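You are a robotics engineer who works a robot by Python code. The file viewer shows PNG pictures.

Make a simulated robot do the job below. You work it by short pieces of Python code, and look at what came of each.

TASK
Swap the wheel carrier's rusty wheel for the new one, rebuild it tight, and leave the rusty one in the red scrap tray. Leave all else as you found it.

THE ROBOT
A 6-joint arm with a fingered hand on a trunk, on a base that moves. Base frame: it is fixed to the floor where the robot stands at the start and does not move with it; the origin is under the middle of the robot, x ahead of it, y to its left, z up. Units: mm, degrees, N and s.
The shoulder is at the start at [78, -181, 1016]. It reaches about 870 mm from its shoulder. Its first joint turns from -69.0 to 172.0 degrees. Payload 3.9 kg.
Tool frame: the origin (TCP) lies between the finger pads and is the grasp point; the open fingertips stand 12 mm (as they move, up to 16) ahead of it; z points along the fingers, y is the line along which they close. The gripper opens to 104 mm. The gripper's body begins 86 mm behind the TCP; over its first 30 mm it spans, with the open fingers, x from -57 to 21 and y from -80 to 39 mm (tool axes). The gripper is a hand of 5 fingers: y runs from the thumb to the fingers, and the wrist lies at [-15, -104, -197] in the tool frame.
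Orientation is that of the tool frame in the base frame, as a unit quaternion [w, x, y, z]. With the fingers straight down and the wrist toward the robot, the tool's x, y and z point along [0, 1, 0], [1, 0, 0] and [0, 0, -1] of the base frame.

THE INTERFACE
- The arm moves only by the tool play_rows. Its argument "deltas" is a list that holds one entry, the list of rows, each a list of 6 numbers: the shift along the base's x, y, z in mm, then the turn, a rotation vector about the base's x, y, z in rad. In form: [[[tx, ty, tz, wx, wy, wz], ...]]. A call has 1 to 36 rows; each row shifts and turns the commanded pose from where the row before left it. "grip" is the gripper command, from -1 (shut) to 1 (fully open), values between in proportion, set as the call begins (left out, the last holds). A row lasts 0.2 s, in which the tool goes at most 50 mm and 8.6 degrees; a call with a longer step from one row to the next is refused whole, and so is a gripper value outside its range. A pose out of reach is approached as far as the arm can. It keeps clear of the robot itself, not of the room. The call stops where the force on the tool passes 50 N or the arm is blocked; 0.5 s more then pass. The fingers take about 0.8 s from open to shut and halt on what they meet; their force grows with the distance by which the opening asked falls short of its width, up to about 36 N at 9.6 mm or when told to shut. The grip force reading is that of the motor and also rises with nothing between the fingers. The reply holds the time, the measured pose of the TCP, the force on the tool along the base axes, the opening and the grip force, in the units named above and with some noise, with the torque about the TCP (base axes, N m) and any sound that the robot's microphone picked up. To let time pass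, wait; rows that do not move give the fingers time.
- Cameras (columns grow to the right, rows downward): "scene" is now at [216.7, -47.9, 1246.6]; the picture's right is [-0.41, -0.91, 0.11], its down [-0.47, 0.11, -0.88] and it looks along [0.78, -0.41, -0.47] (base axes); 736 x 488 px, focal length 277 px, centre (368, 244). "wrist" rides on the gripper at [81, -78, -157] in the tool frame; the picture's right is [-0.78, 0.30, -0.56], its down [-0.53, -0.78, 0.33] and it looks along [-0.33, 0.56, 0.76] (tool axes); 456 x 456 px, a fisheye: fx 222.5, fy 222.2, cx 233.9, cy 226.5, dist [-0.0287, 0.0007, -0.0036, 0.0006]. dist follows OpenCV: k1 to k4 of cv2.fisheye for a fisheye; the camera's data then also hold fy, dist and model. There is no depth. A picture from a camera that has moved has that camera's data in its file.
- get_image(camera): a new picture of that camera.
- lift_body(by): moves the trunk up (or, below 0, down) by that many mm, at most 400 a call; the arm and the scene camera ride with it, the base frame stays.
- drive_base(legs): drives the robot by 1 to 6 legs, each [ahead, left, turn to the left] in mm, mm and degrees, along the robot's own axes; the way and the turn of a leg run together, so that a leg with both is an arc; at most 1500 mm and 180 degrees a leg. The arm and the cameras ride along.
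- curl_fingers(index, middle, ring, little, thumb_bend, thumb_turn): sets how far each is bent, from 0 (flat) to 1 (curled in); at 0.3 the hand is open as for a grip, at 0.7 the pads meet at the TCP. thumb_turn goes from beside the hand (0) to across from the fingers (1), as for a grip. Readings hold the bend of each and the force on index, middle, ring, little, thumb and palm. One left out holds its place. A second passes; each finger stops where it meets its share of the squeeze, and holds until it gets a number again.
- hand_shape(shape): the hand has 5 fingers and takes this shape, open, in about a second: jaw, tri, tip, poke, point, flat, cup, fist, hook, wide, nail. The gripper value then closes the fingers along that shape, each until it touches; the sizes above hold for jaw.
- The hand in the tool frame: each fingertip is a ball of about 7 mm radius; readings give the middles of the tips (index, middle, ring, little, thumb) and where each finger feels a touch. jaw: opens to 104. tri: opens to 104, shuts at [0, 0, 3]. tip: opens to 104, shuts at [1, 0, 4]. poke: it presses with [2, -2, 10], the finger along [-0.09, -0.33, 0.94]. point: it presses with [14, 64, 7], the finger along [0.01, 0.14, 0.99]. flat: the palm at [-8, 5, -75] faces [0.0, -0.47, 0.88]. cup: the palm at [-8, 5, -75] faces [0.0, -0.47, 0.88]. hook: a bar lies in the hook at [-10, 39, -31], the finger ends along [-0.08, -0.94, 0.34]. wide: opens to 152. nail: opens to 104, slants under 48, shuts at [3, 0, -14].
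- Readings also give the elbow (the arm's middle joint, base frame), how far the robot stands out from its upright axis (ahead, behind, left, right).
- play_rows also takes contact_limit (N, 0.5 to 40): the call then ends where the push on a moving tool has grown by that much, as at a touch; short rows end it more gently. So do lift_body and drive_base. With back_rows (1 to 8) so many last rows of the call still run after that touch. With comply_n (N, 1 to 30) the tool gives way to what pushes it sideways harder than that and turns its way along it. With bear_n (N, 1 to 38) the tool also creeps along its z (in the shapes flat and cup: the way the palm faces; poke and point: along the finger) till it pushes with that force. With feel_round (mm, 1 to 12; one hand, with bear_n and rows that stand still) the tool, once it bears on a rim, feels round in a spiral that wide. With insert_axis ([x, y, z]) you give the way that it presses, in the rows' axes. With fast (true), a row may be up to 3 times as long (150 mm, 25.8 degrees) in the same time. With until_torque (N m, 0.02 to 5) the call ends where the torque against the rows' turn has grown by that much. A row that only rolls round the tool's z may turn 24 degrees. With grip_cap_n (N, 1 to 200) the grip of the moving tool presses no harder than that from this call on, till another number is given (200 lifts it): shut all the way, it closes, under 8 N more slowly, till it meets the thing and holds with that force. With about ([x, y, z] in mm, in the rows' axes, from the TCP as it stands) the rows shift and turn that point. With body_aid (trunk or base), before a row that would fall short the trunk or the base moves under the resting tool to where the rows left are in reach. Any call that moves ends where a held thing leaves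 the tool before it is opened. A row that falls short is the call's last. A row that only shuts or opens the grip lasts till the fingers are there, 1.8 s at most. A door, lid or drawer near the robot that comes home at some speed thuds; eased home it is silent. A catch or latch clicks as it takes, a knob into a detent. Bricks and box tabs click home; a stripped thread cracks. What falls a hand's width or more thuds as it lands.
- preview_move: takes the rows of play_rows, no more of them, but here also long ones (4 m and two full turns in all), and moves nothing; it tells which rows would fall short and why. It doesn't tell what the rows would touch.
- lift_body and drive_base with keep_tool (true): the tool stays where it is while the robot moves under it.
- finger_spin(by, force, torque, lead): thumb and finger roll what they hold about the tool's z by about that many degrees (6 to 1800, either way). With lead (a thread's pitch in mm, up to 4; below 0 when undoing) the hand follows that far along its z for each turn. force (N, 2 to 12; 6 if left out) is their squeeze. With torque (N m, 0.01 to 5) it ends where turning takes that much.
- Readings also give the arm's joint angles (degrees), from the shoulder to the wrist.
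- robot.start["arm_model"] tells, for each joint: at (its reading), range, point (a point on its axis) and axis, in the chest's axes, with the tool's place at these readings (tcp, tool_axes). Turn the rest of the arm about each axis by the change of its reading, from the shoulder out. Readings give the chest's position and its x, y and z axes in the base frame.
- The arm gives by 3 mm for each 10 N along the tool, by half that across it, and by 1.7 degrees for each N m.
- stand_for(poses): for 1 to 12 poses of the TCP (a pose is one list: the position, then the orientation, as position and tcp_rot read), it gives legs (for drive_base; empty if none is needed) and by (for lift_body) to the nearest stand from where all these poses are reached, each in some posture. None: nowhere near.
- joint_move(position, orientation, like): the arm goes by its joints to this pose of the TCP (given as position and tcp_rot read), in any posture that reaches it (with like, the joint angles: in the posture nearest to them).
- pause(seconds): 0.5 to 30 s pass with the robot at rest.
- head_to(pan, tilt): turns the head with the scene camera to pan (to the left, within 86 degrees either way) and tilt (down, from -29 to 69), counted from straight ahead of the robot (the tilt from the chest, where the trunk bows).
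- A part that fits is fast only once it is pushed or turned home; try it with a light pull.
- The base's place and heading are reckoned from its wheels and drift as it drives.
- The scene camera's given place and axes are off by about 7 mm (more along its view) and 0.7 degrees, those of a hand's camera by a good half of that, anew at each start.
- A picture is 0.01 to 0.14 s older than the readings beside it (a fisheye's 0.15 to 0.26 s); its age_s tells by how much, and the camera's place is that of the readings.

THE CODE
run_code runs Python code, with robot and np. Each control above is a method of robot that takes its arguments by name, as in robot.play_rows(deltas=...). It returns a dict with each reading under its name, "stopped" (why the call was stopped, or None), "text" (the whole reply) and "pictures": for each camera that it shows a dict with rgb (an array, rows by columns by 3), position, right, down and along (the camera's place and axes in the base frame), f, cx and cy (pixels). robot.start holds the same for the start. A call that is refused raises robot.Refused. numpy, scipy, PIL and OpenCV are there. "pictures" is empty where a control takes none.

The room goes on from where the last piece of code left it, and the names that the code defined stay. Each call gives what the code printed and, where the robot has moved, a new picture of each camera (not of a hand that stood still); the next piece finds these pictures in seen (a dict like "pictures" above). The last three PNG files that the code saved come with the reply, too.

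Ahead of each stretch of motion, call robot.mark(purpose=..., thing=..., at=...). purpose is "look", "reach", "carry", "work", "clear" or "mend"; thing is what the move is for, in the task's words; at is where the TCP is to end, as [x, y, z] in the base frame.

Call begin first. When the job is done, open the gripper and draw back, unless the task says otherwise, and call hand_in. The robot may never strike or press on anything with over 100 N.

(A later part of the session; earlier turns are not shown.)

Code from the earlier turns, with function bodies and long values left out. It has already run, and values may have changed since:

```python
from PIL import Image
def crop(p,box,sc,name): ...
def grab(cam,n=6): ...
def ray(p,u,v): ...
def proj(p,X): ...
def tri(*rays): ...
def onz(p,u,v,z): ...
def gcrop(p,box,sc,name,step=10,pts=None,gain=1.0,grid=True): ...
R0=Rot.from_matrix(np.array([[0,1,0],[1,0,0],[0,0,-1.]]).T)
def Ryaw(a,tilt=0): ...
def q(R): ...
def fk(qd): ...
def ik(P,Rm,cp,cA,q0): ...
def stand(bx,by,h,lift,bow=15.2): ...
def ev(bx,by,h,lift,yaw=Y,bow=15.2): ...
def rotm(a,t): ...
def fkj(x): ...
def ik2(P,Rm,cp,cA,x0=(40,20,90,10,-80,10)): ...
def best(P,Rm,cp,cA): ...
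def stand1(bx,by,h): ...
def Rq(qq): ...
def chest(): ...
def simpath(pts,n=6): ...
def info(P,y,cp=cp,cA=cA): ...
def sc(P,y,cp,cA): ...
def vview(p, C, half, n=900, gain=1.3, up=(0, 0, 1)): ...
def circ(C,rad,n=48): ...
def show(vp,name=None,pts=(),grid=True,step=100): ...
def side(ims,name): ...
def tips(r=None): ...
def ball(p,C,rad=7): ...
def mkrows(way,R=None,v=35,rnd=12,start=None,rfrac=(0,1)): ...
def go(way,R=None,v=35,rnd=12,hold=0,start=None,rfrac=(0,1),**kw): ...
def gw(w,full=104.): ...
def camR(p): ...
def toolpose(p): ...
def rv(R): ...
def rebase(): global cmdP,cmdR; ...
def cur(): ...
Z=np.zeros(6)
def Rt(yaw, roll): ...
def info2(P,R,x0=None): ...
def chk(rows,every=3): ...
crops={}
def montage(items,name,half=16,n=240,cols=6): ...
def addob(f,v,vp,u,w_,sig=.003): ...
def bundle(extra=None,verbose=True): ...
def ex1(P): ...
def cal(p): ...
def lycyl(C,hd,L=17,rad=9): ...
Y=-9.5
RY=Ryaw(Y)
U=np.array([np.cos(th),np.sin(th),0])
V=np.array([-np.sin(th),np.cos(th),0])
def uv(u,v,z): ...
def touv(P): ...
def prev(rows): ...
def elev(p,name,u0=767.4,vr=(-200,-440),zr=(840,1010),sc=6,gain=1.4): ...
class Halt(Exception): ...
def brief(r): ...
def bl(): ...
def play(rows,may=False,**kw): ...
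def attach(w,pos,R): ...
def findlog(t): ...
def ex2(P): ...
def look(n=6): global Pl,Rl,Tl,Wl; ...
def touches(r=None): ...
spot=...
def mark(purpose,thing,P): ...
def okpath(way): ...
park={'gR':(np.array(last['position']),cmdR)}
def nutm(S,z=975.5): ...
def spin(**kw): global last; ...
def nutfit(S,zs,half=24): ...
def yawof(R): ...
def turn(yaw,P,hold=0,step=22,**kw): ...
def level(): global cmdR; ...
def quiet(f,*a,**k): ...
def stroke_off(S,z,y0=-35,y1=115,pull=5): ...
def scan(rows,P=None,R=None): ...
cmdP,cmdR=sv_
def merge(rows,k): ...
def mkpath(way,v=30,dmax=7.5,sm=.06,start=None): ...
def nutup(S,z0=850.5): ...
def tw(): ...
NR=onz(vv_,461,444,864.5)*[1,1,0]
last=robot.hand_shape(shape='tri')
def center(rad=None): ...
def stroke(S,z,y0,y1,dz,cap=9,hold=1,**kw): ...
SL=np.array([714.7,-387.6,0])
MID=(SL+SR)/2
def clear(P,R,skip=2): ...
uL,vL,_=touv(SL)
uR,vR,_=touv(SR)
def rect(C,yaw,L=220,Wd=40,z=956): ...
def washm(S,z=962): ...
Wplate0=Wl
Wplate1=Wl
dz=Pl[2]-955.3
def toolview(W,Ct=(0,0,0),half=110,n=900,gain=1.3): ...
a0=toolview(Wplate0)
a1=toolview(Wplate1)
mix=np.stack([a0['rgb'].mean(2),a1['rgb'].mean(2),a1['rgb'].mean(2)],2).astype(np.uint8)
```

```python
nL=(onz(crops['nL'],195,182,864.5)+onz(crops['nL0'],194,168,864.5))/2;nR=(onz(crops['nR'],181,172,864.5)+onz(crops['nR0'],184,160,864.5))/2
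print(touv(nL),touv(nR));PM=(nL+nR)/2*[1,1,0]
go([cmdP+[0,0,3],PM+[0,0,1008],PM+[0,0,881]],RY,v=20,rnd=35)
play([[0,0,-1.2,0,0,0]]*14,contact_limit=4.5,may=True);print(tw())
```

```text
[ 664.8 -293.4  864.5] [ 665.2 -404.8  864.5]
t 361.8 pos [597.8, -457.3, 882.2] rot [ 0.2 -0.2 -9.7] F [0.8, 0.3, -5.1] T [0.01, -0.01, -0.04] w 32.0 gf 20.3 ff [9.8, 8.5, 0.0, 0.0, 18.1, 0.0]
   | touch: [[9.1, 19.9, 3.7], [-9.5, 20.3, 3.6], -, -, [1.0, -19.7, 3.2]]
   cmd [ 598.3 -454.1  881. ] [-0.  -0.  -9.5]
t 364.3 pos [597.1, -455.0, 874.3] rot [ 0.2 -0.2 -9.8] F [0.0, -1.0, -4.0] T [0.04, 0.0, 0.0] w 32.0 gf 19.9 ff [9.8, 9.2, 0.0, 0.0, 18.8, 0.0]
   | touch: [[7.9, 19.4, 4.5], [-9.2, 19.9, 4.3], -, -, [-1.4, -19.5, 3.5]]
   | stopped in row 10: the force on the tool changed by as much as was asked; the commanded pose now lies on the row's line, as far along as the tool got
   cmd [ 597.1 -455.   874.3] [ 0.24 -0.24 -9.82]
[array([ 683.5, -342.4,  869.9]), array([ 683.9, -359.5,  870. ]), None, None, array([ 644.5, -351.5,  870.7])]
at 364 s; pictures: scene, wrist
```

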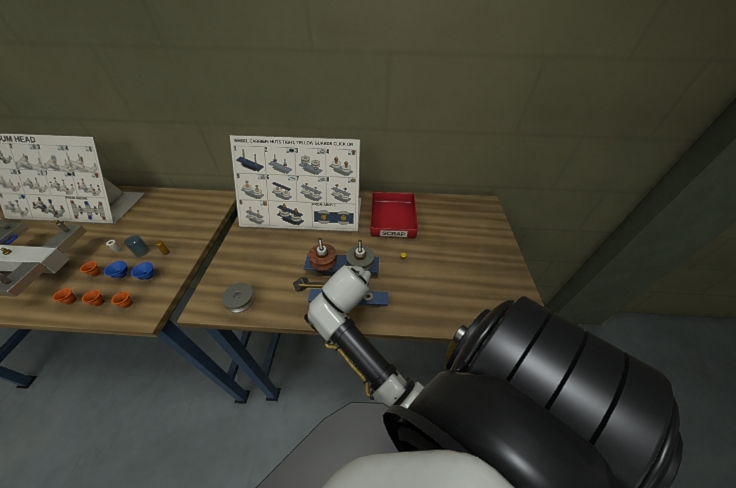

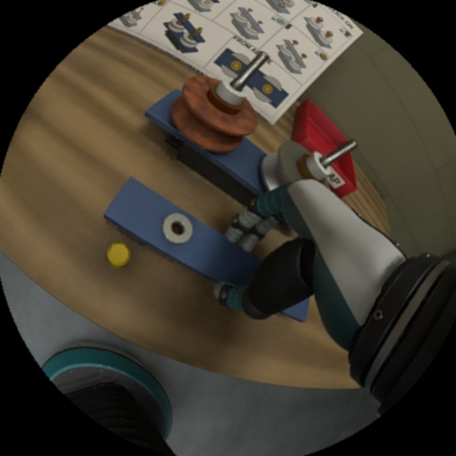

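```python
play([[0,0,-.9,0,0,0]]*2+[Z]*2)
if last['mean force'][2]<-1.5: play([[0,0,-.9,0,0,0]]+[Z]*2)
look(6);Wplate2=Wl
plate_put=(cmdP.copy(),cmdR,last['position'],last['tcp_rot'])
mark('clear','top plate',cmdP+[0,0,60])
play([Z]*3,grip=gw(54),may=True)
look(6);Wplate3=Wl
a0=toolview(Wplate0);a1=toolview(Wplate3)
mix=np.stack([a0['rgb'].mean(2),a1['rgb'].mean(2),a1['rgb'].mean(2)],2).astype(np.uint8);Image.fromarray(mix).save('a.png')
show(vview(Wl,SL+[0,0,935],70),'b.png',[circ(SL+[0,0,928],40),circ(SL+[0,0,936],17.5),circ(SL+[0,0,948],12),circ(SL+[0,0,990.5],5),circ(SL+[0,0,898],40)])
```

```text
t 365.1 pos [597.0, -455.5, 874.0] rot [ 0.2 -0.3 -9.7] F [0.6, 0.3, 0.0] T [0.02, 0.0, 0.05] w 31.4 gf 19.4 ff [9.8, 9.0, 0.0, 0.0, 18.3, 0.0]
   | mean force: [0.69, 0.52, -0.46]
   | touch: [[8.7, 19.9, 3.7], [-9.3, 19.7, 4.3], -, -, [0.0, -20.3, 3.1]]
   cmd [ 597.1 -455.   872.5] [ 0.24 -0.24 -9.82]
t 368.4 pos [596.8, -455.1, 873.8] rot [ 0.2 -0.2 -9.7] F [-0.6, 0.3, 0.7] T [0.0, -0.01, 0.01] w 54.5 gf 0.0 ff [0.0, 0.1, 0.1, 0.0, 0.0, 0.0]
   | mean force: [0.01, -0.25, -0.36]
   cmd [ 597.1 -455.   872.5] [ 0.24 -0.24 -9.82]
at 368 s; pictures: scene, wrist, a.png, b.png
```

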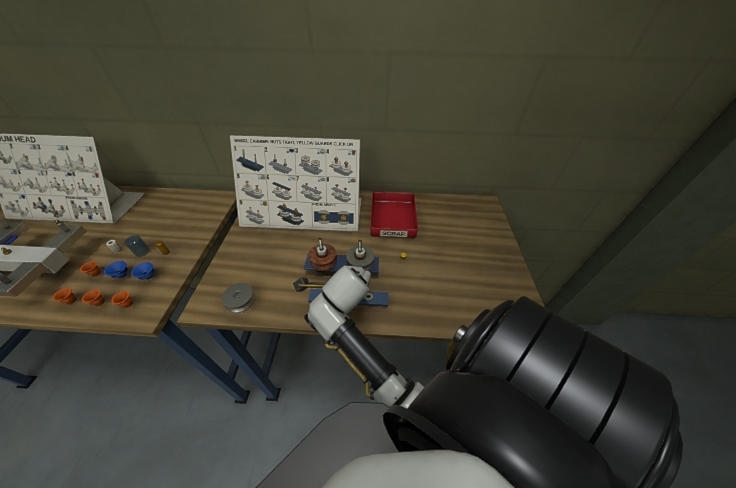

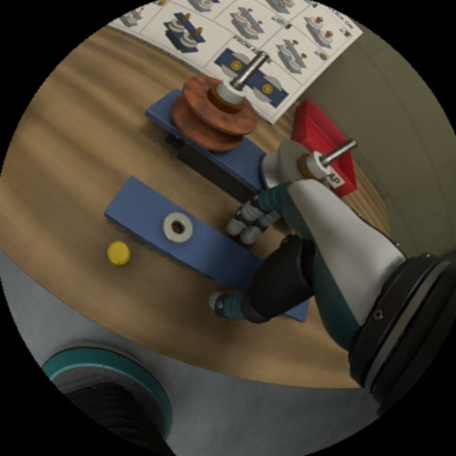

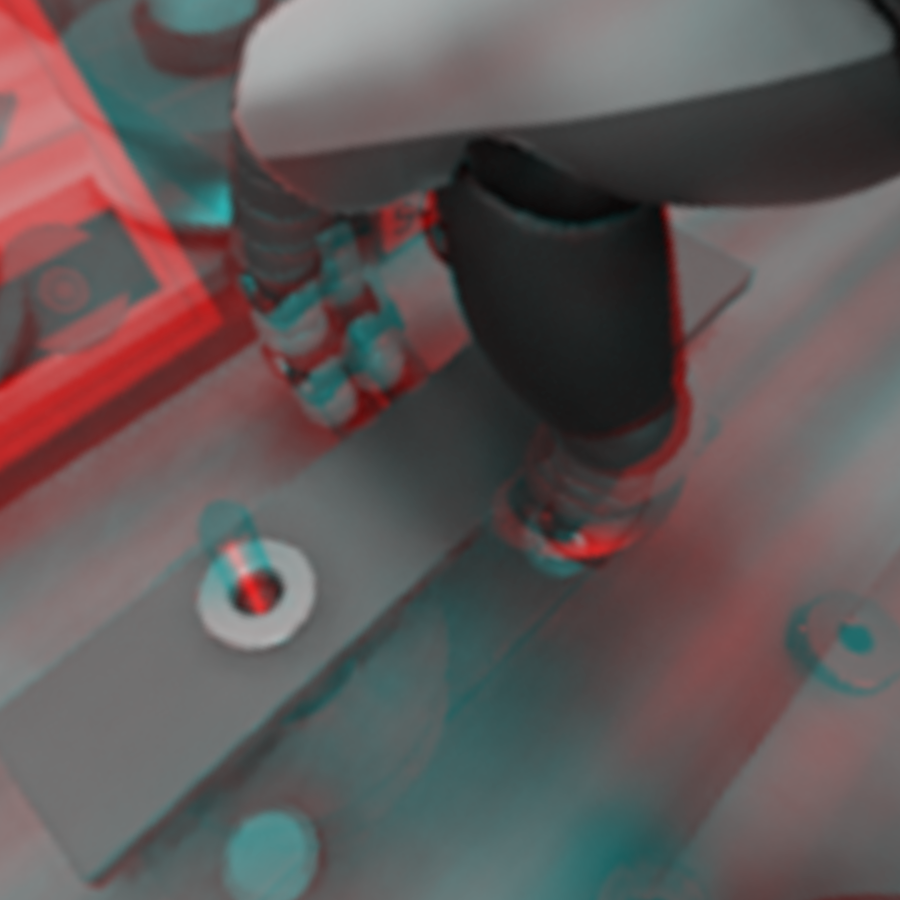

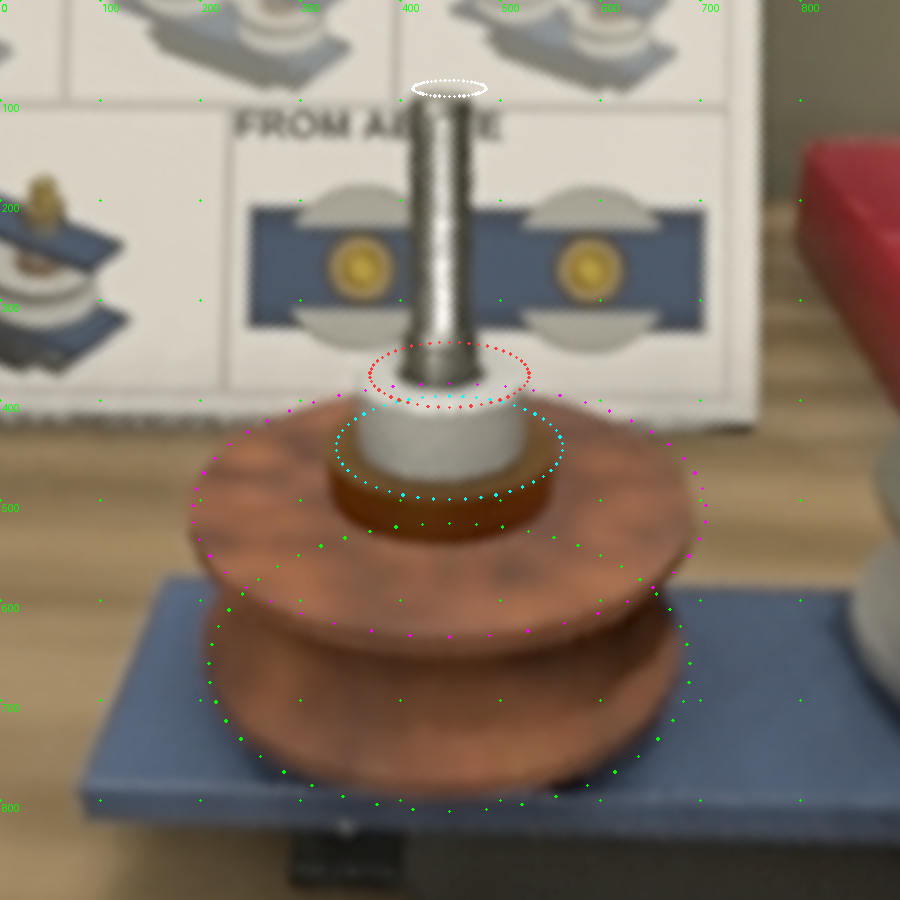

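```python
BOX=[(738,799,-430,-208,891),(645,686,-460,-238,880)];CYL=[(uL,vL,40,929),(uR,vR,40,929),(uL,vL,5,992),(uR,vR,5,992),(uR,vR,17,949)]
mark('reach','rusty wheel',SL+[0,0,921])
r8=mkpath([(cmdP+[0,0,45],RY),(uv(690,-325,985),RY),(uv(735,-285,1012),RY),(SL+[0,0,1010],RY),(SL+[0,0,955],RY)],v=30);print(scan(r8[2:],cmdP+r8[0][:3]+r8[1][:3],RY));chk(r8,0)
play(r8[:3]);play(r8[3:]+[Z]*2,grip=1);print(last['fingertips'])
look(6)
def stackm(S,dz=0): return [circ(S+[0,0,928+dz],40),circ(S+[0,0,936+dz],17.5),circ(S+[0,0,948+dz],12),circ(S+[0,0,990],5)]
show(vview(Wl,SL+[0,0,945],75),'a.png',stackm(SL)+bl())
```

```text
[88.  4.]
rows 12 margin 17 sv 106 end [ 21.   6.  91. -20. -86.  43.]
t 369.4 pos [604.5, -450.3, 928.3] rot [ 0.  -0.3 -9.7] F [-0.2, 0.3, 0.6] T [0.03, 0.0, 0.01] w 54.5 gf 0.1 ff [0.0, 0.0, 0.0, 0.0, 0.0, 0.0]
   cmd [ 603.2 -450.8  927.1] [ 0.02 -0.02 -9.53]
t 372.3 pos [717.6, -388.1, 954.2] rot [-0.2 -0.3 -9.7] F [0.8, -0.4, -0.1] T [-0.02, -0.02, 0.02] w 95.7 gf 0.0 ff [0.0, 0.0, 0.1, 0.0, 0.0, 0.0]
   | mean force: [0.13, -0.08, 0.1]
   cmd [ 714.7 -387.6  955. ] [ 0.   0.  -9.5]
[[9.0, 59.6, 3.3], [-7.7, 59.2, 4.7], [-25.0, -7.2, -55.9], [-36.8, -7.6, -61.7], [0.6, -60.4, 0.6]]
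at 373 s; pictures: scene, wrist, a.png
```

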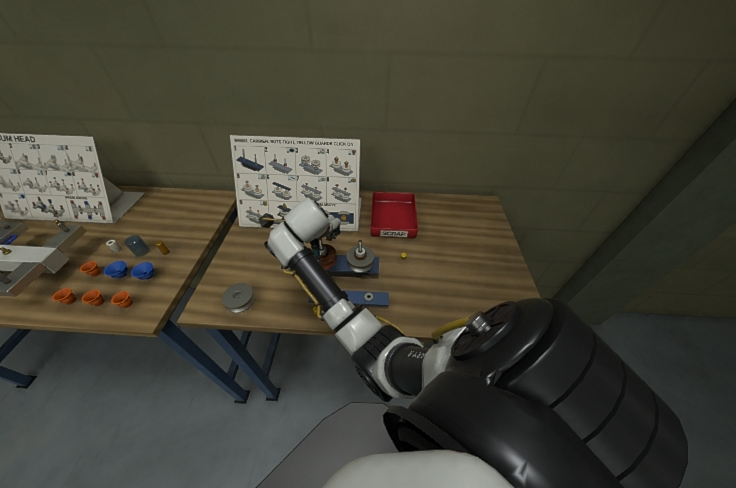

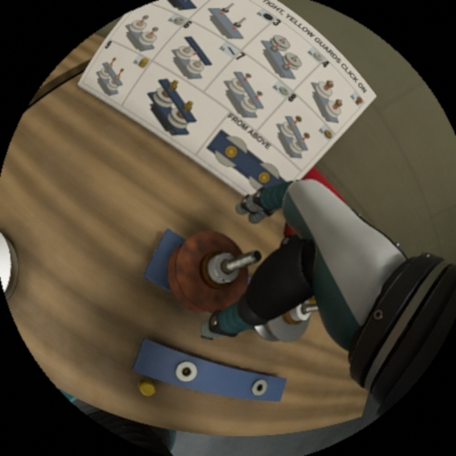

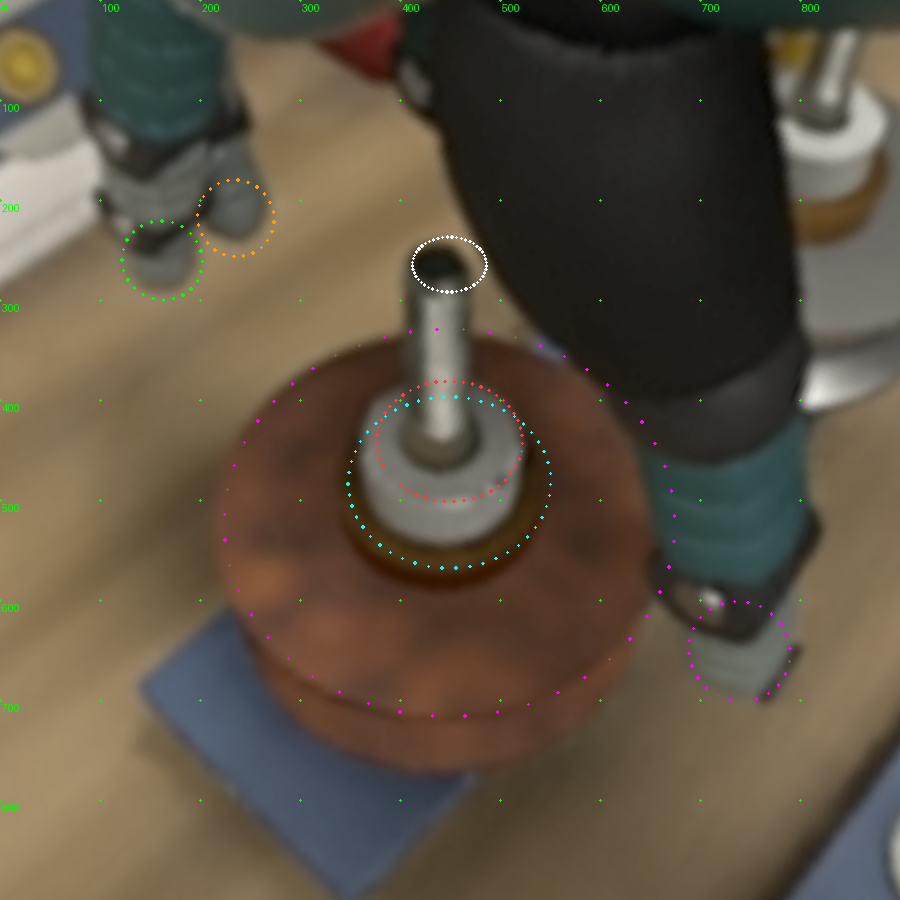

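```python
go(SL-1.0*U+[0,0,919],RY,v=10,hold=1,contact_limit=3,may=True)
if not last['stopped']:
    play([Z]*4,grip=-1,grip_cap_n=28);print(last['fingertips'],tw(),center())
look(6);show(vview(Wl,SL+[0,0,935],75),'a.png',stackm(SL)+bl())
```

```text
t 377.4 pos [714.8, -387.6, 918.7] rot [-0.1 -0.2 -9.7] F [0.1, -0.4, -0.2] T [0.02, -0.04, 0.02] w 95.7 gf 0.0 ff [0.1, 0.0, 0.0, 0.1, 0.0, 0.0]
   cmd [ 713.7 -387.4  919. ] [ 0.   0.  -9.5]
t 379.6 pos [713.9, -389.0, 916.8] rot [-0.1 -0.2 -9.7] F [-1.7, 0.1, -0.7] T [0.02, -0.02, -0.03] w 63.9 gf 28.2 ff [15.6, 12.0, 0.0, 0.0, 28.8, 0.0]
   | mean force: [-0.03, 0.03, -0.1]
   | touch: [[8.6, 39.5, -5.5], [-7.9, 33.9, 3.4], -, -, [1.4, -38.5, -7.1]]
   cmd [ 713.7 -387.4  919. ] [ 0.   0.  -9.5]
[[8.9, 40.2, 3.9], [-8.3, 38.0, 3.9], [-25.3, -7.0, -59.1], [-36.3, -8.0, -65.0], [0.3, -41.9, 3.4]] [array([ 807.8, -257.3,  922.5]), array([ 802.2, -273.8,  913.6]), None, None, array([ 729.8, -264.3,  923.7])] (array([12.9, -0.2]), 40.0, array([ 715.8, -376.3,  919.9]))
at 380 s; pictures: scene, wrist, a.png
```

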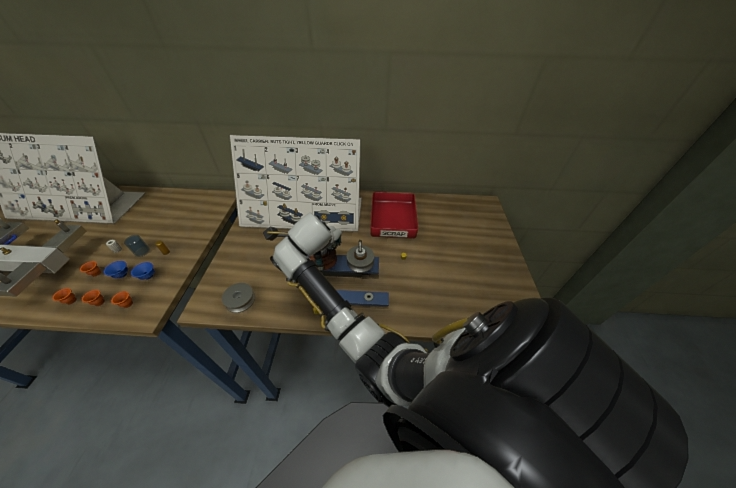

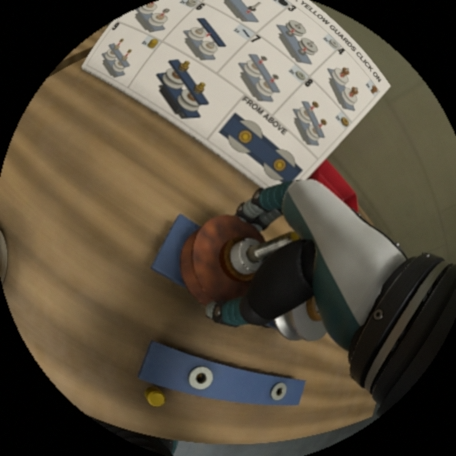

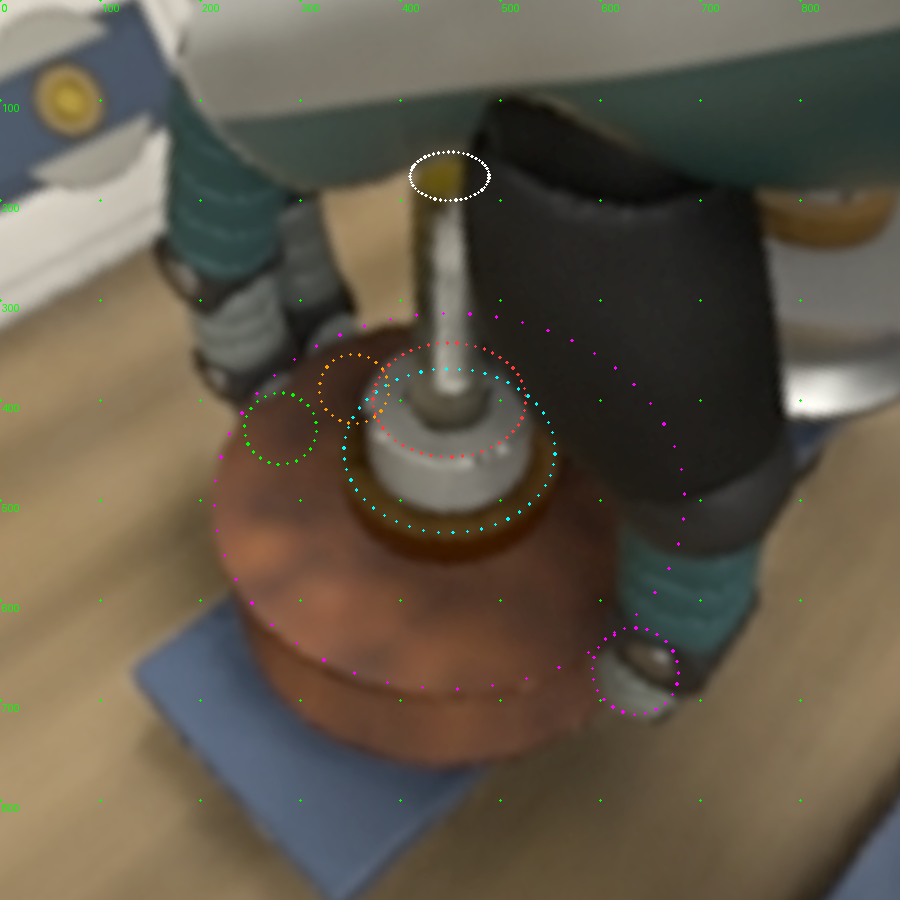

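```python
Wwh0=Wl;wheel_grip=(cmdP.copy(),cmdR,last['position'])
mark('carry','rusty wheel',spot['gR']+[0,0,872])
play([[0,0,2.5,0,0,0]]*4+[Z]*3);print(last['fingertips'])
look(4);a0=toolview(Wwh0,(0,0,-10),75);a1=toolview(Wl,(0,0,-10),75)
def mixim(a0,a1): return Image.fromarray(np.stack([a0['rgb'].mean(2),a1['rgb'].mean(2),a1['rgb'].mean(2)],2).astype(np.uint8))
side([show(a1),mixim(a0,a1)],'a.png')
```

```text
t 381.4 pos [715.2, -388.2, 927.6] rot [-0.3  0.  -9.7] F [0.4, -0.6, -9.6] T [-0.02, -0.02, -0.01] w 62.6 gf 27.8 ff [18.1, 13.9, 0.0, 0.1, 30.6, 0.1]
   | mean force: [-0.14, -0.19, -9.29]
   | touch: [[7.7, 39.7, -6.4], [-7.6, 34.6, 2.7], -, -, [1.0, -39.4, -5.6]]
   cmd [ 713.7 -387.4  929. ] [ 0.   0.  -9.5]
[[8.9, 40.2, 3.9], [-8.3, 38.0, 3.9], [-25.2, -5.1, -64.4], [-36.9, -6.2, -71.0], [-0.7, -40.9, 2.2]]
at 381 s; pictures: scene, wrist, a.png
```

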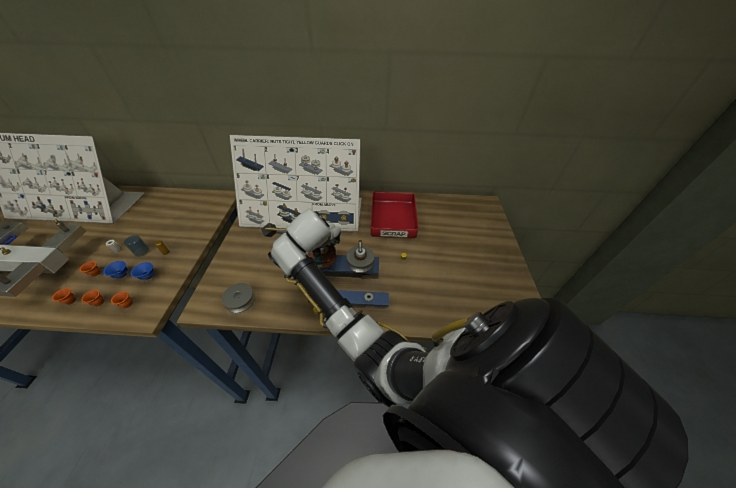

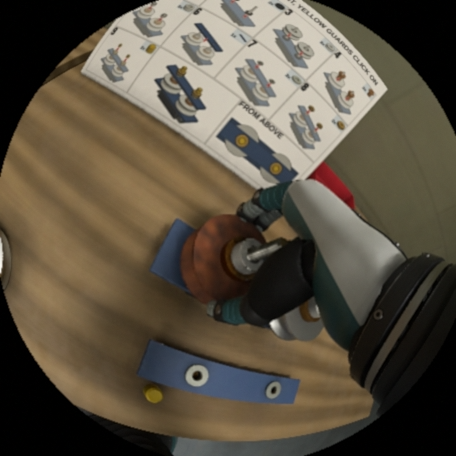

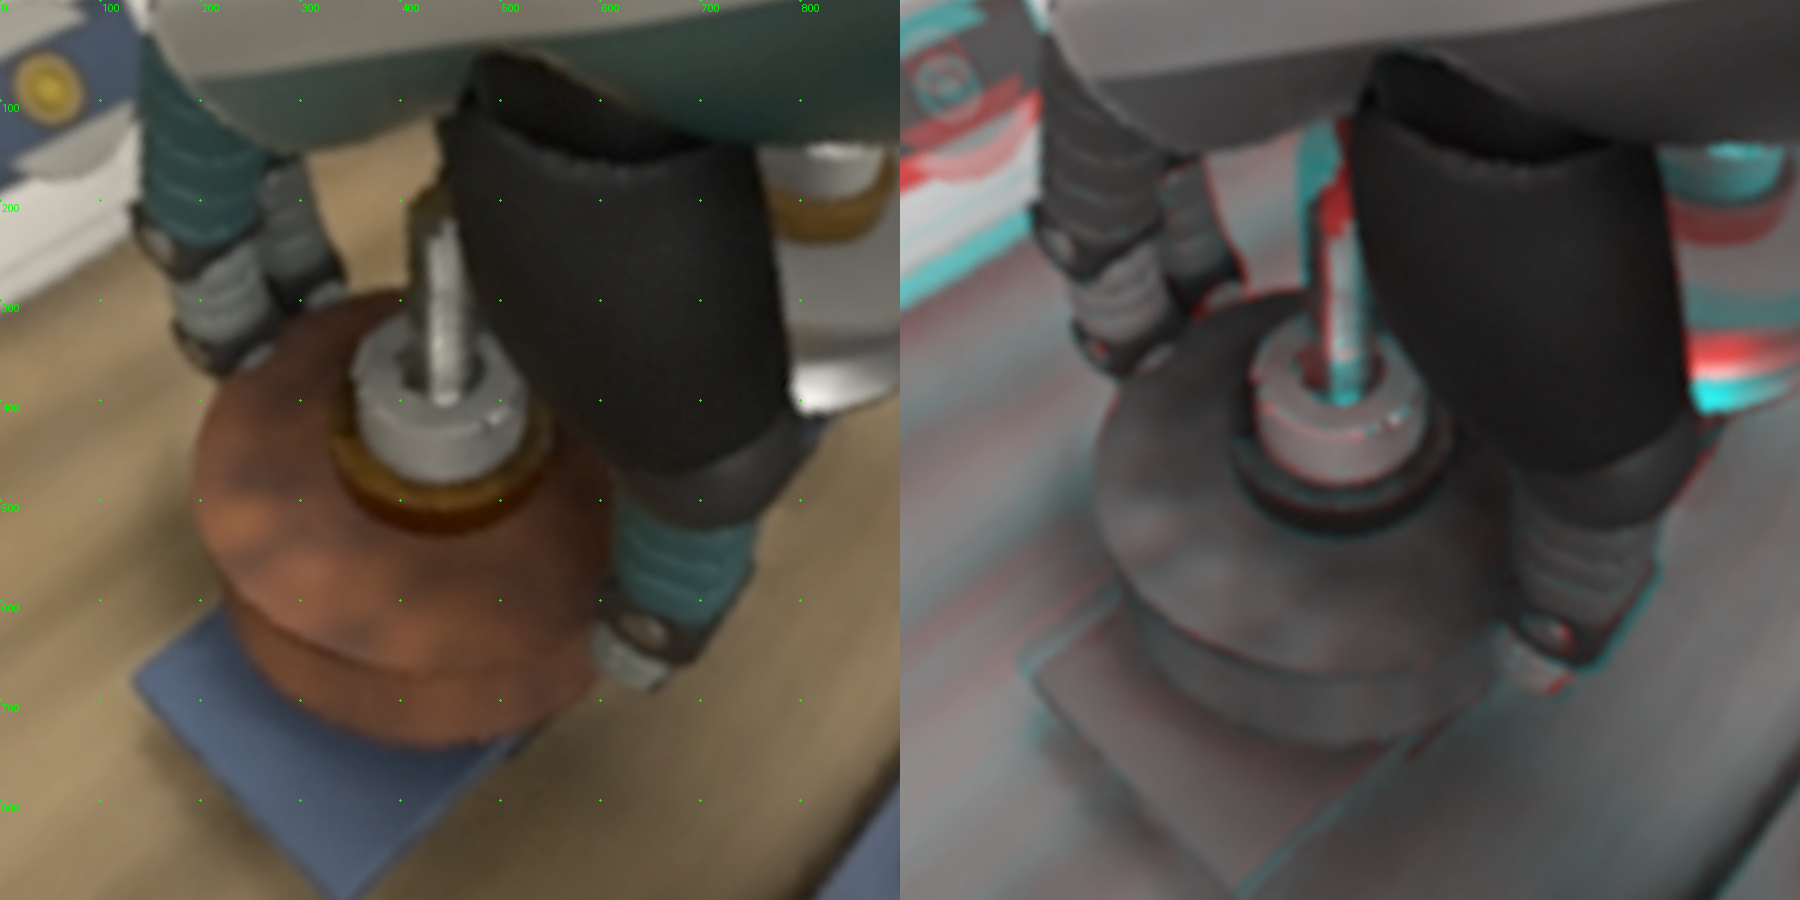

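```python
play([[0,0,5,0,0,0]]*19,contact_limit=7)
GRp=np.array([740.4,-636.8,0])
r9=mkpath([(uv(800,-340,1026),RY),(uv(835,-430,1020),RY),(GRp+[0,0,955],RY),(GRp+[0,0,945],RY)],v=18);chk(r9,0);print(scan(r9))
play(r9+[Z]*2);print(last['fingertips'])
look(8)
Gt=GRp+[0,0,867]
side([show(vview(Wl,Gt,60),None,[circ(Gt,8.5),circ(Gt-[0,0,16.5],8.5)]),mixim(a0,toolview(Wl,(0,0,-10),75))],'a.png')
```

```text
t 385.6 pos [713.7, -389.4, 1023.8] rot [-0.2 -0.1 -9.7] F [0.1, 0.2, -7.7] T [-0.01, 0.02, 0.02] w 60.5 gf 27.8 ff [17.6, 14.6, 0.0, 0.0, 29.8, 0.0]
   | touch: [[8.0, 39.2, -6.3], [-7.9, 34.9, 4.4], -, -, [0.2, -39.2, -7.5]]
   cmd [ 713.7 -387.4 1024. ] [ 0.   0.  -9.5]
rows 19 margin 18 sv 42 end [-16.  61. 103.  24. -63.  70.]
[106.  44.]
t 390.7 pos [741.0, -635.4, 943.0] rot [-0.2  0.1 -9.7] F [-0.7, 1.6, -10.7] T [0.01, 0.02, -0.01] w 59.8 gf 28.0 ff [18.9, 16.0, 0.1, 0.0, 30.4, 0.0]
   | mean force: [-0.06, 0.09, -9.53]
   | touch: [[7.8, 38.6, -6.4], [-6.6, 33.8, 4.7], -, -, [0.1, -38.5, -7.2]]
   cmd [ 740.4 -636.8  945. ] [-0.  -0.  -9.5]
[[8.2, 38.9, 4.0], [-8.3, 38.0, 3.9], [-25.3, -3.5, -66.0], [-36.9, -6.2, -71.0], [-0.7, -40.9, 2.2]]
at 391 s; pictures: scene, wrist, a.png
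```

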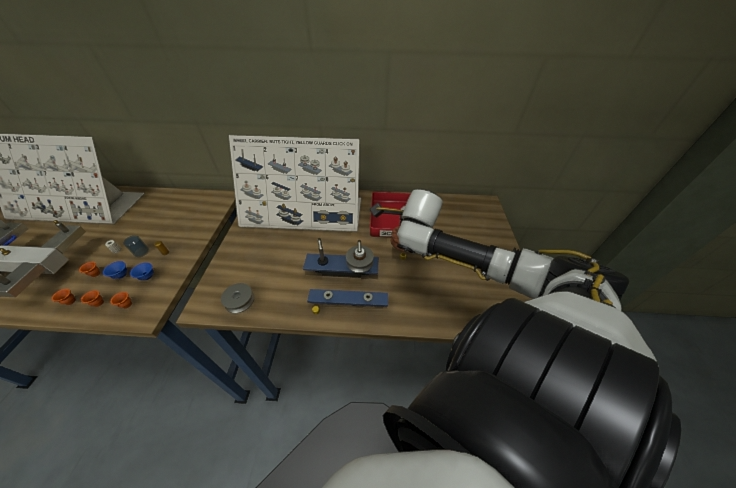

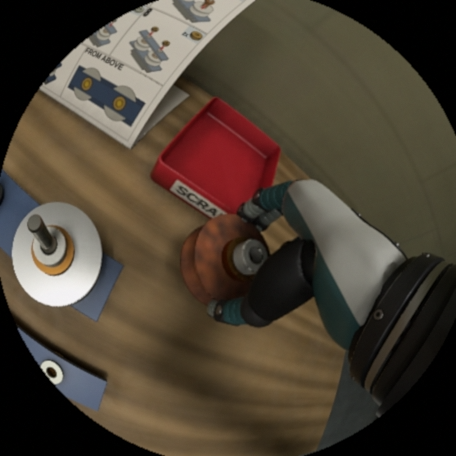

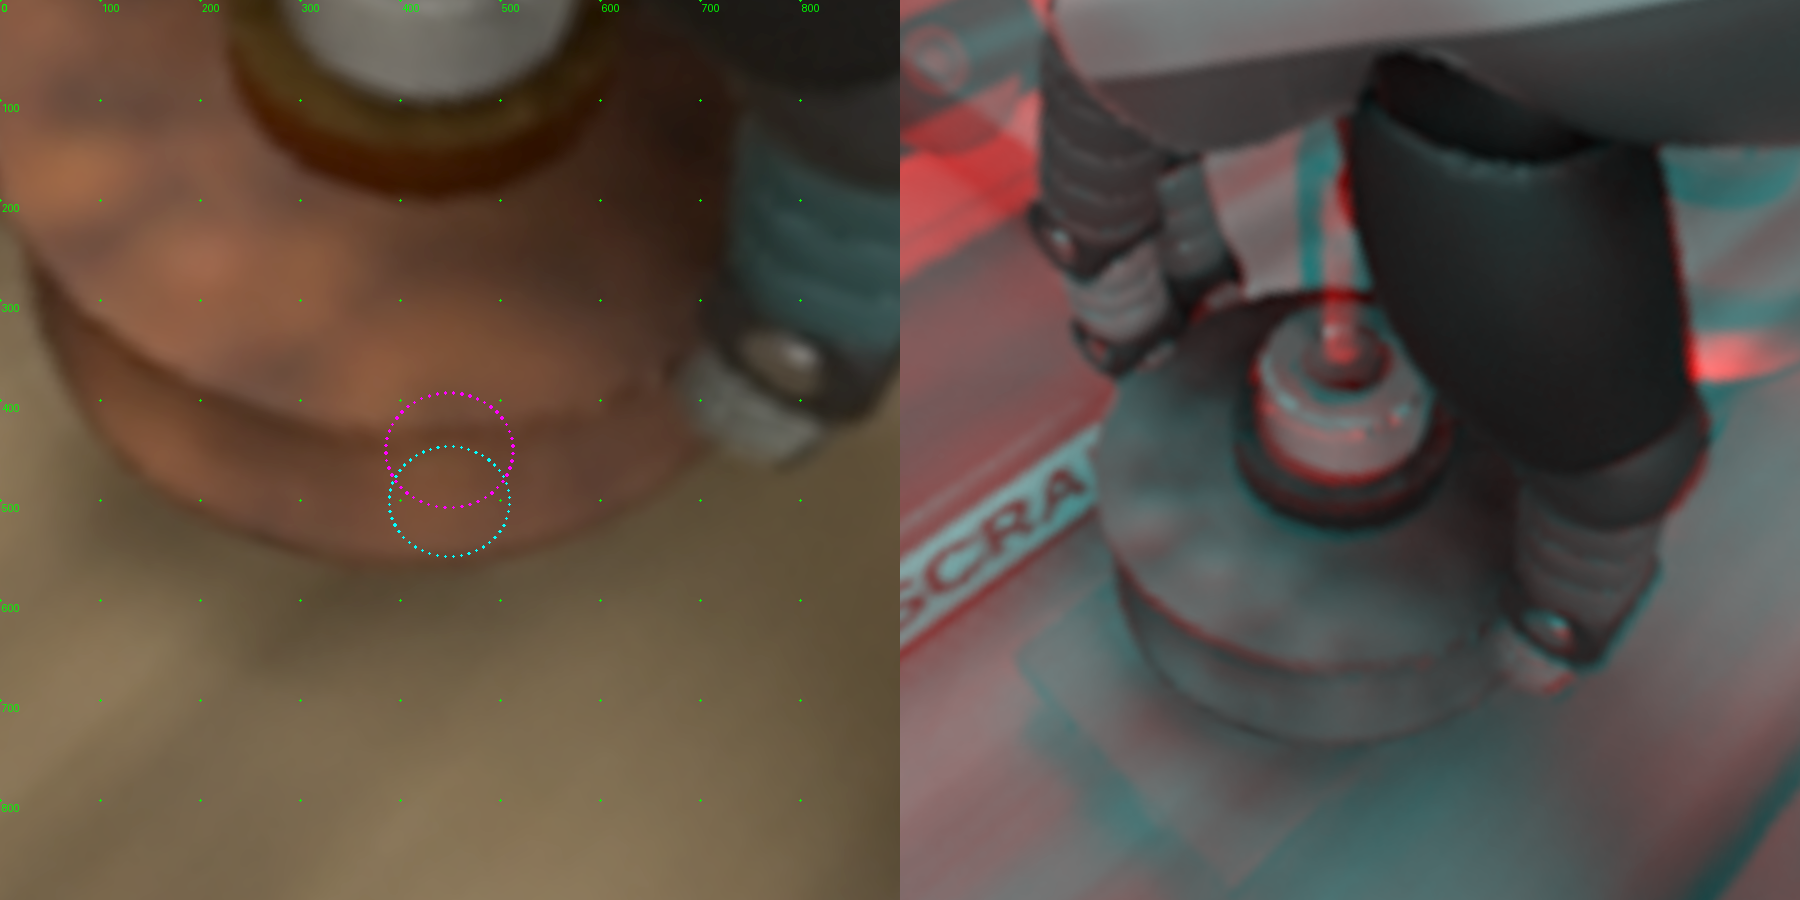

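```python
tv=toolview(Wl,(0,0,-10),75)
def intool(tv,u,v,zt): return R0.inv().apply(onz(tv,u,v,-zt)).round(1)
print('spacer top',intool(tv,447,357,-30.5),'wheel front-bottom',intool(tv,430,742,19.5))
go(GRp-0.5*V-0.3*U+[0,0,894],RY,v=16)
play([[0,0,-2,0,0,0]]*14,contact_limit=5,may=True)
look(6);side([show(toolview(Wl,(0,0,-15),75)),show(vview(cal(grab('scene')),GRp+[0,0,880],90,gain=1.5))],'a.png')
```

```text
spacer top [ -1.3   1.8 -30.5] wheel front-bottom [ 29.9 -24.9  19.5]
t 392.2 pos [740.3, -638.6, 893.6] rot [-0.2 -0.1 -9.7] F [-0.6, -0.4, -9.4] T [-0.01, 0.02, 0.0] w 59.8 gf 27.8 ff [18.5, 15.5, 0.1, 0.0, 30.0, 0.0]
   | touch: [[7.5, 38.5, -6.5], [-6.6, 34.8, 5.6], -, -, [1.8, -38.3, -7.0]]
   cmd [ 740.  -637.2  894. ] [ 0.  -0.  -9.5]
t 394.2 pos [741.5, -638.1, 883.9] rot [-0.2 -0.1 -9.7] F [-0.4, -0.8, -7.7] T [-0.02, 0.03, 0.02] w 59.8 gf 28.1 ff [18.2, 16.0, 0.0, 0.1, 29.8, 0.0]
   | touch: [[7.4, 39.4, -6.3], [-6.8, 33.9, 4.8], -, -, [0.5, -38.6, -6.7]]
   | stopped in row 8: the force on the tool changed by as much as was asked; the commanded pose now lies on the row's line, as far along as the tool got
   cmd [ 741.5 -638.1  883.9] [-0.24 -0.08 -9.66]
at 394 s; pictures: scene, wrist, a.png
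```

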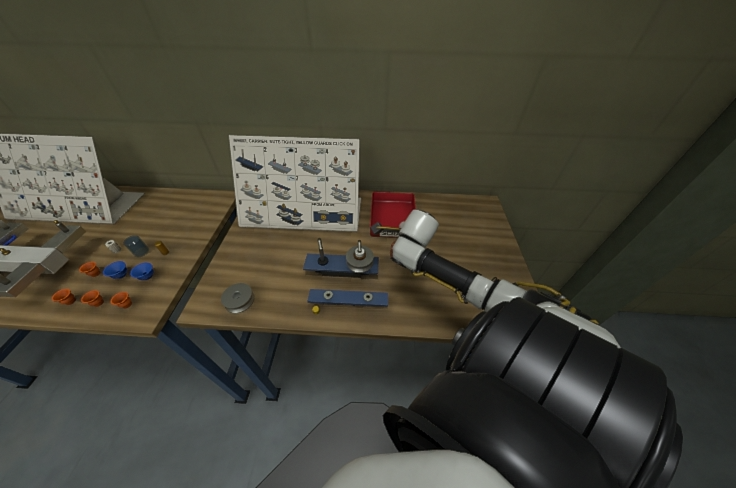

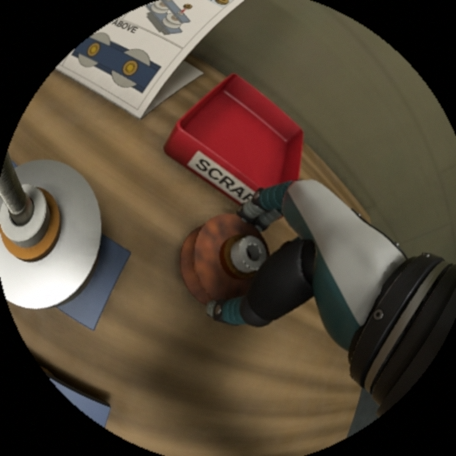

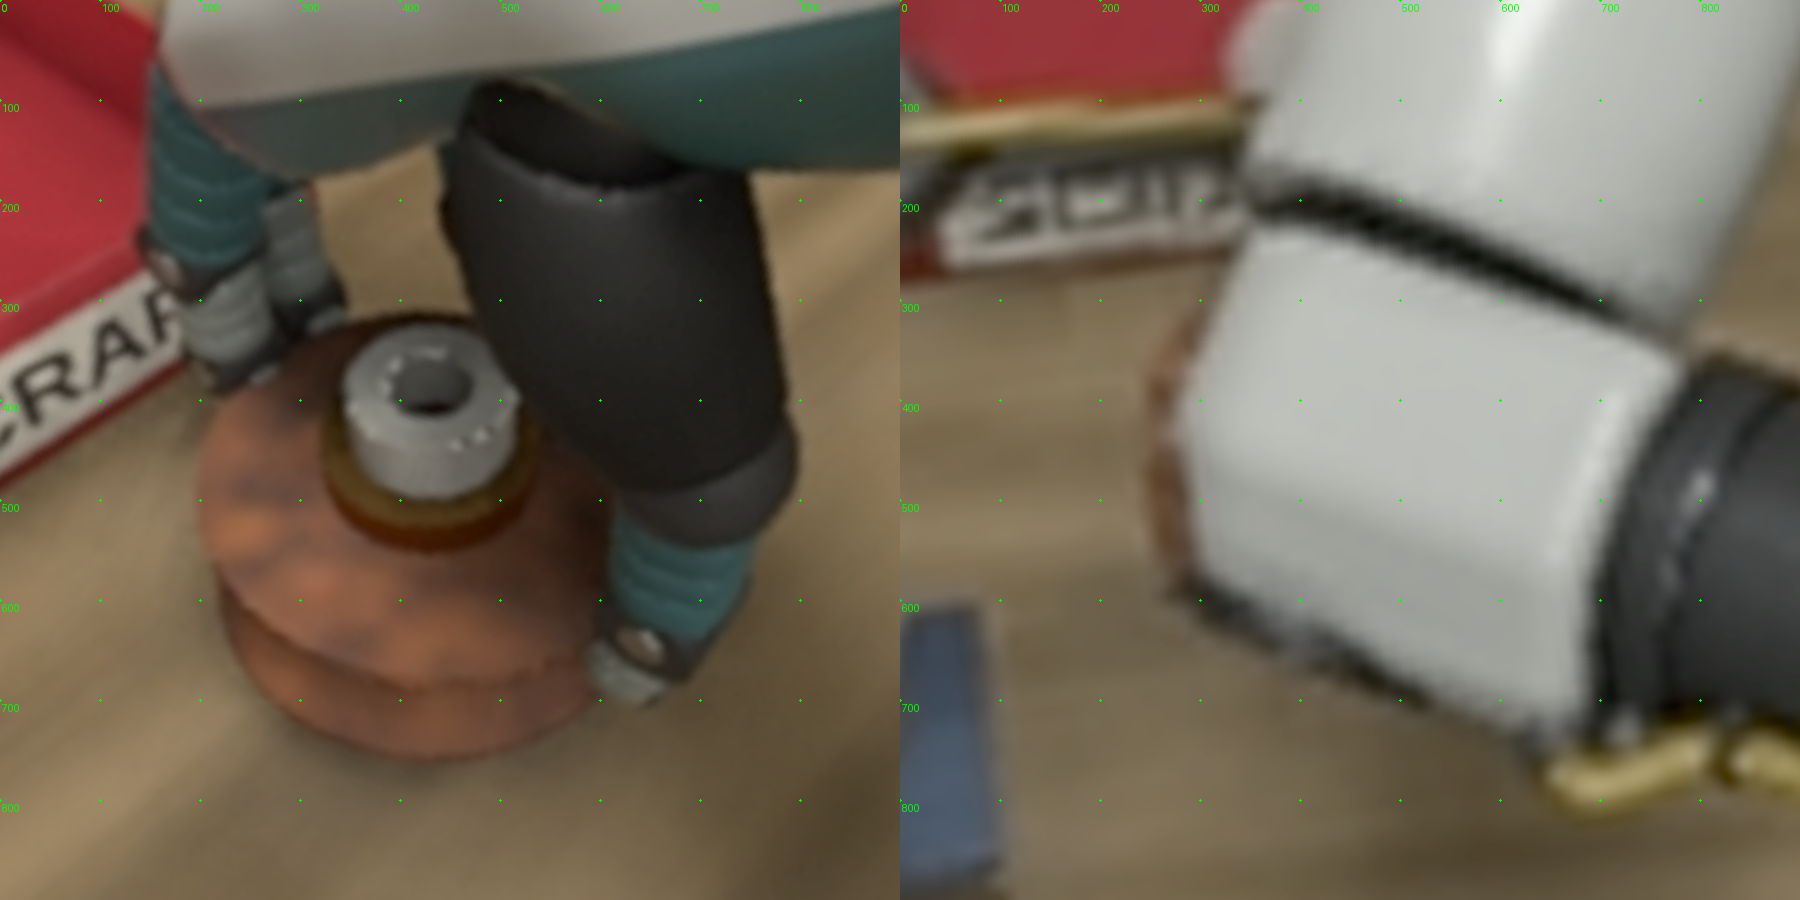

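```python
def avg(n=4):
    global last
    Fs=[];Ts=[];Ps=[]
    for _ in range(n):
        last=robot.pause(seconds=0.5);Fs.append(last['mean force']);Ts.append(last['torque']);Ps.append(last['position'])
    print('F',np.mean(Fs,0).round(2),'T',np.mean(Ts,0).round(3),'P',np.mean(Ps,0).round(1));return np.mean(Fs,0),np.mean(Ts,0)
Wa=Wl
play([[0,0,-1,0,0,0]]*3+[Z]*2)
F1,T1=avg(3)
look(6);side([show(toolview(Wl,(0,0,-15),75)),mixim(toolview(Wa,(0,0,-15),75),toolview(Wl,(0,0,-15),75))],'a.png')
```

```text
t 395.3 pos [739.8, -637.6, 880.5] rot [-0.2 -0.1 -9.7] F [0.1, -0.5, -8.9] T [-0.05, 0.04, -0.01] w 59.8 gf 27.6 ff [18.2, 16.0, 0.0, 0.0, 29.9, 0.0]
   | mean force: [0.38, 0.07, -8.27]
   | touch: [[7.9, 39.4, -6.4], [-7.4, 33.7, 5.2], -, -, [-0.2, -38.7, -7.4]]
   cmd [ 741.5 -638.1  880.9] [-0.24 -0.08 -9.66]
F [ 0.02 -0.22 -8.39] T [-0.017  0.007 -0.003] P [ 739.8 -637.6  880.5]
at 397 s; pictures: scene, wrist, a.png
```

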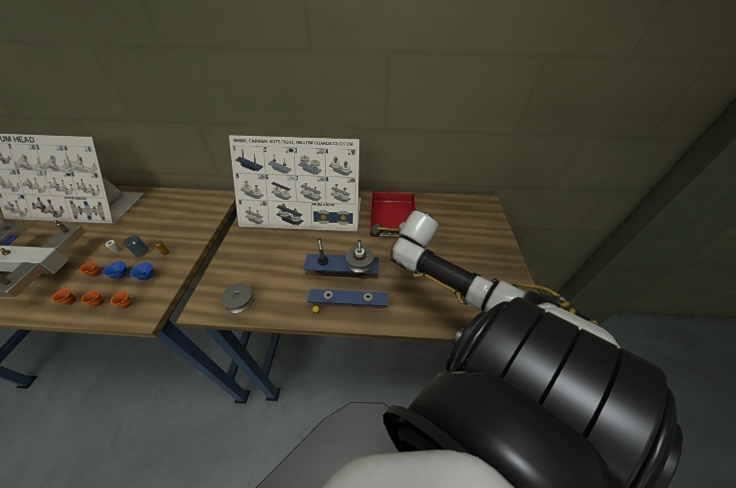

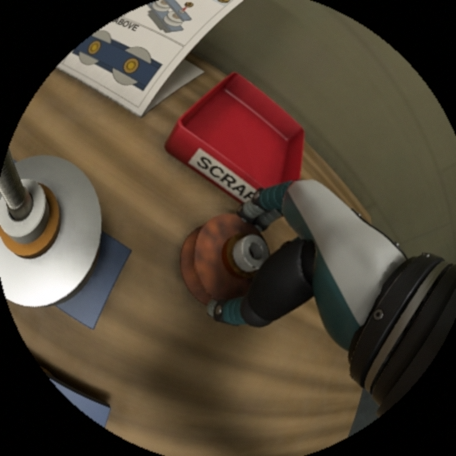

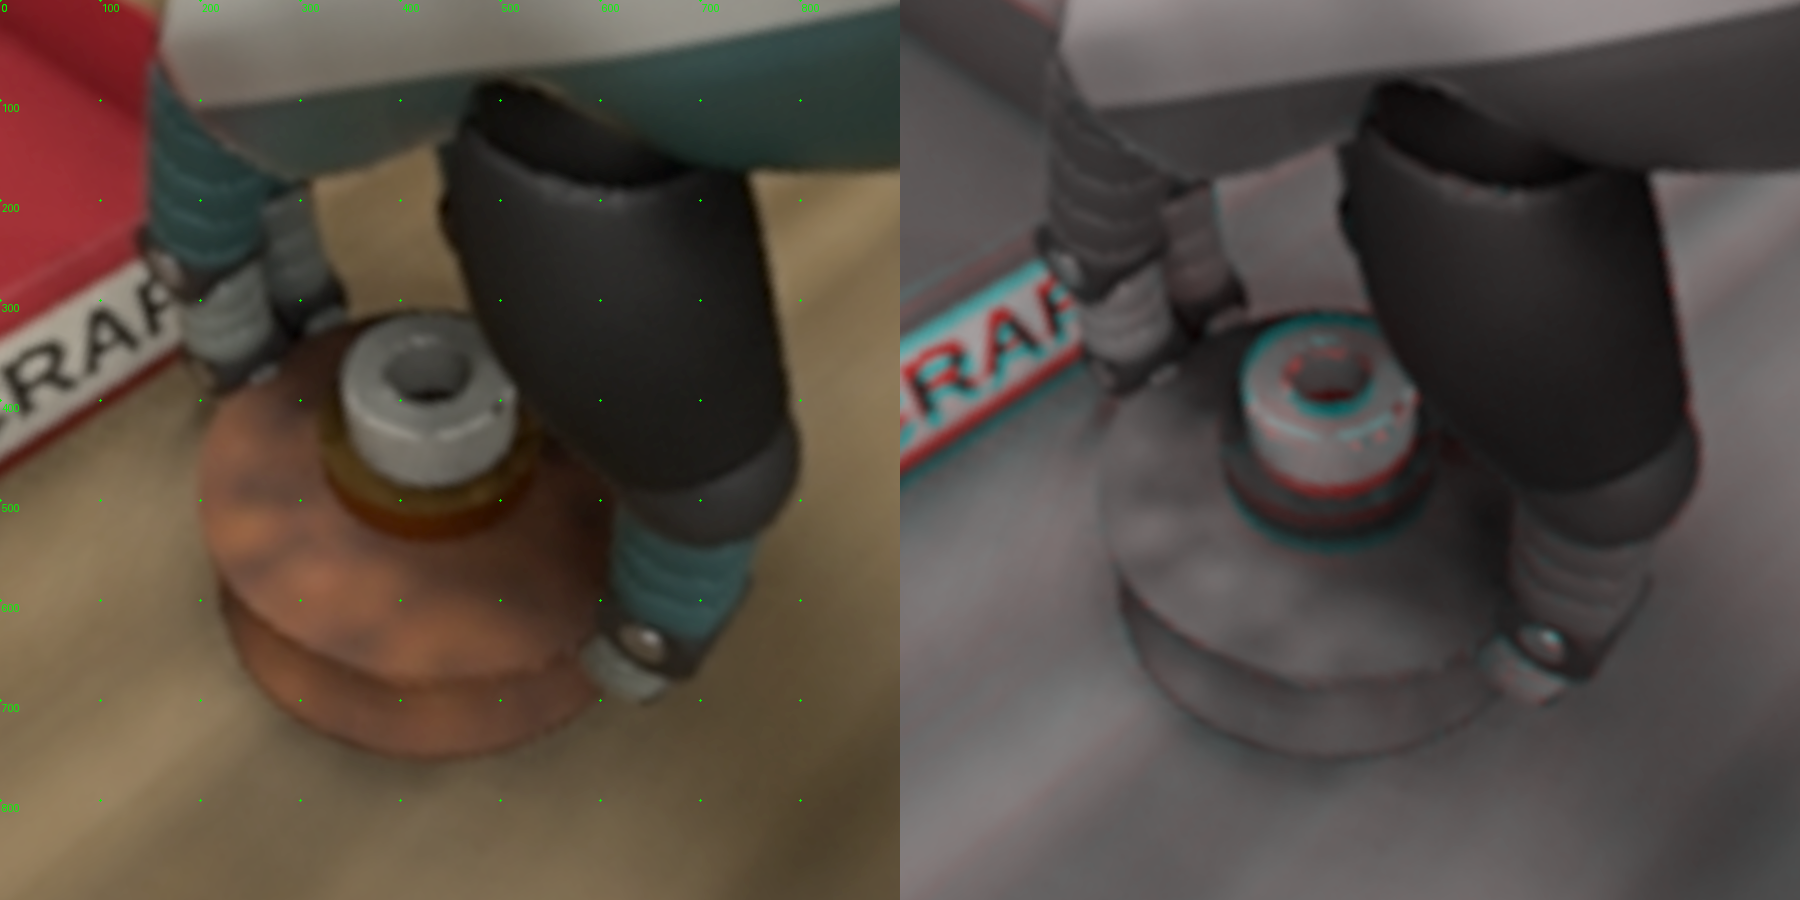

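```python
play([[0,0,-1.5,0,0,0]]*10,contact_limit=6,may=True)
look(6);show(toolview(Wl,(0,0,-20),75),'a.png')
```

```text
t 399.6 pos [740.1, -637.9, 869.0] rot [-0.6 -0.4 -9.7] F [0.8, 0.9, -6.0] T [-0.1, 0.0, 0.02] w 59.6 gf 28.1 ff [18.8, 16.1, 0.0, 0.0, 29.3, 0.0]
   | touch: [[9.8, 39.3, -6.0], [-6.5, 34.2, 6.8], -, -, [0.7, -39.6, -6.2]]
   | stopped in row 10: the force on the tool changed by as much as was asked; the commanded pose now lies on the row's line, as far along as the tool got
   cmd [ 740.1 -637.9  869. ] [-0.57 -0.41 -9.66]
at 400 s; pictures: scene, wrist, a.png
```

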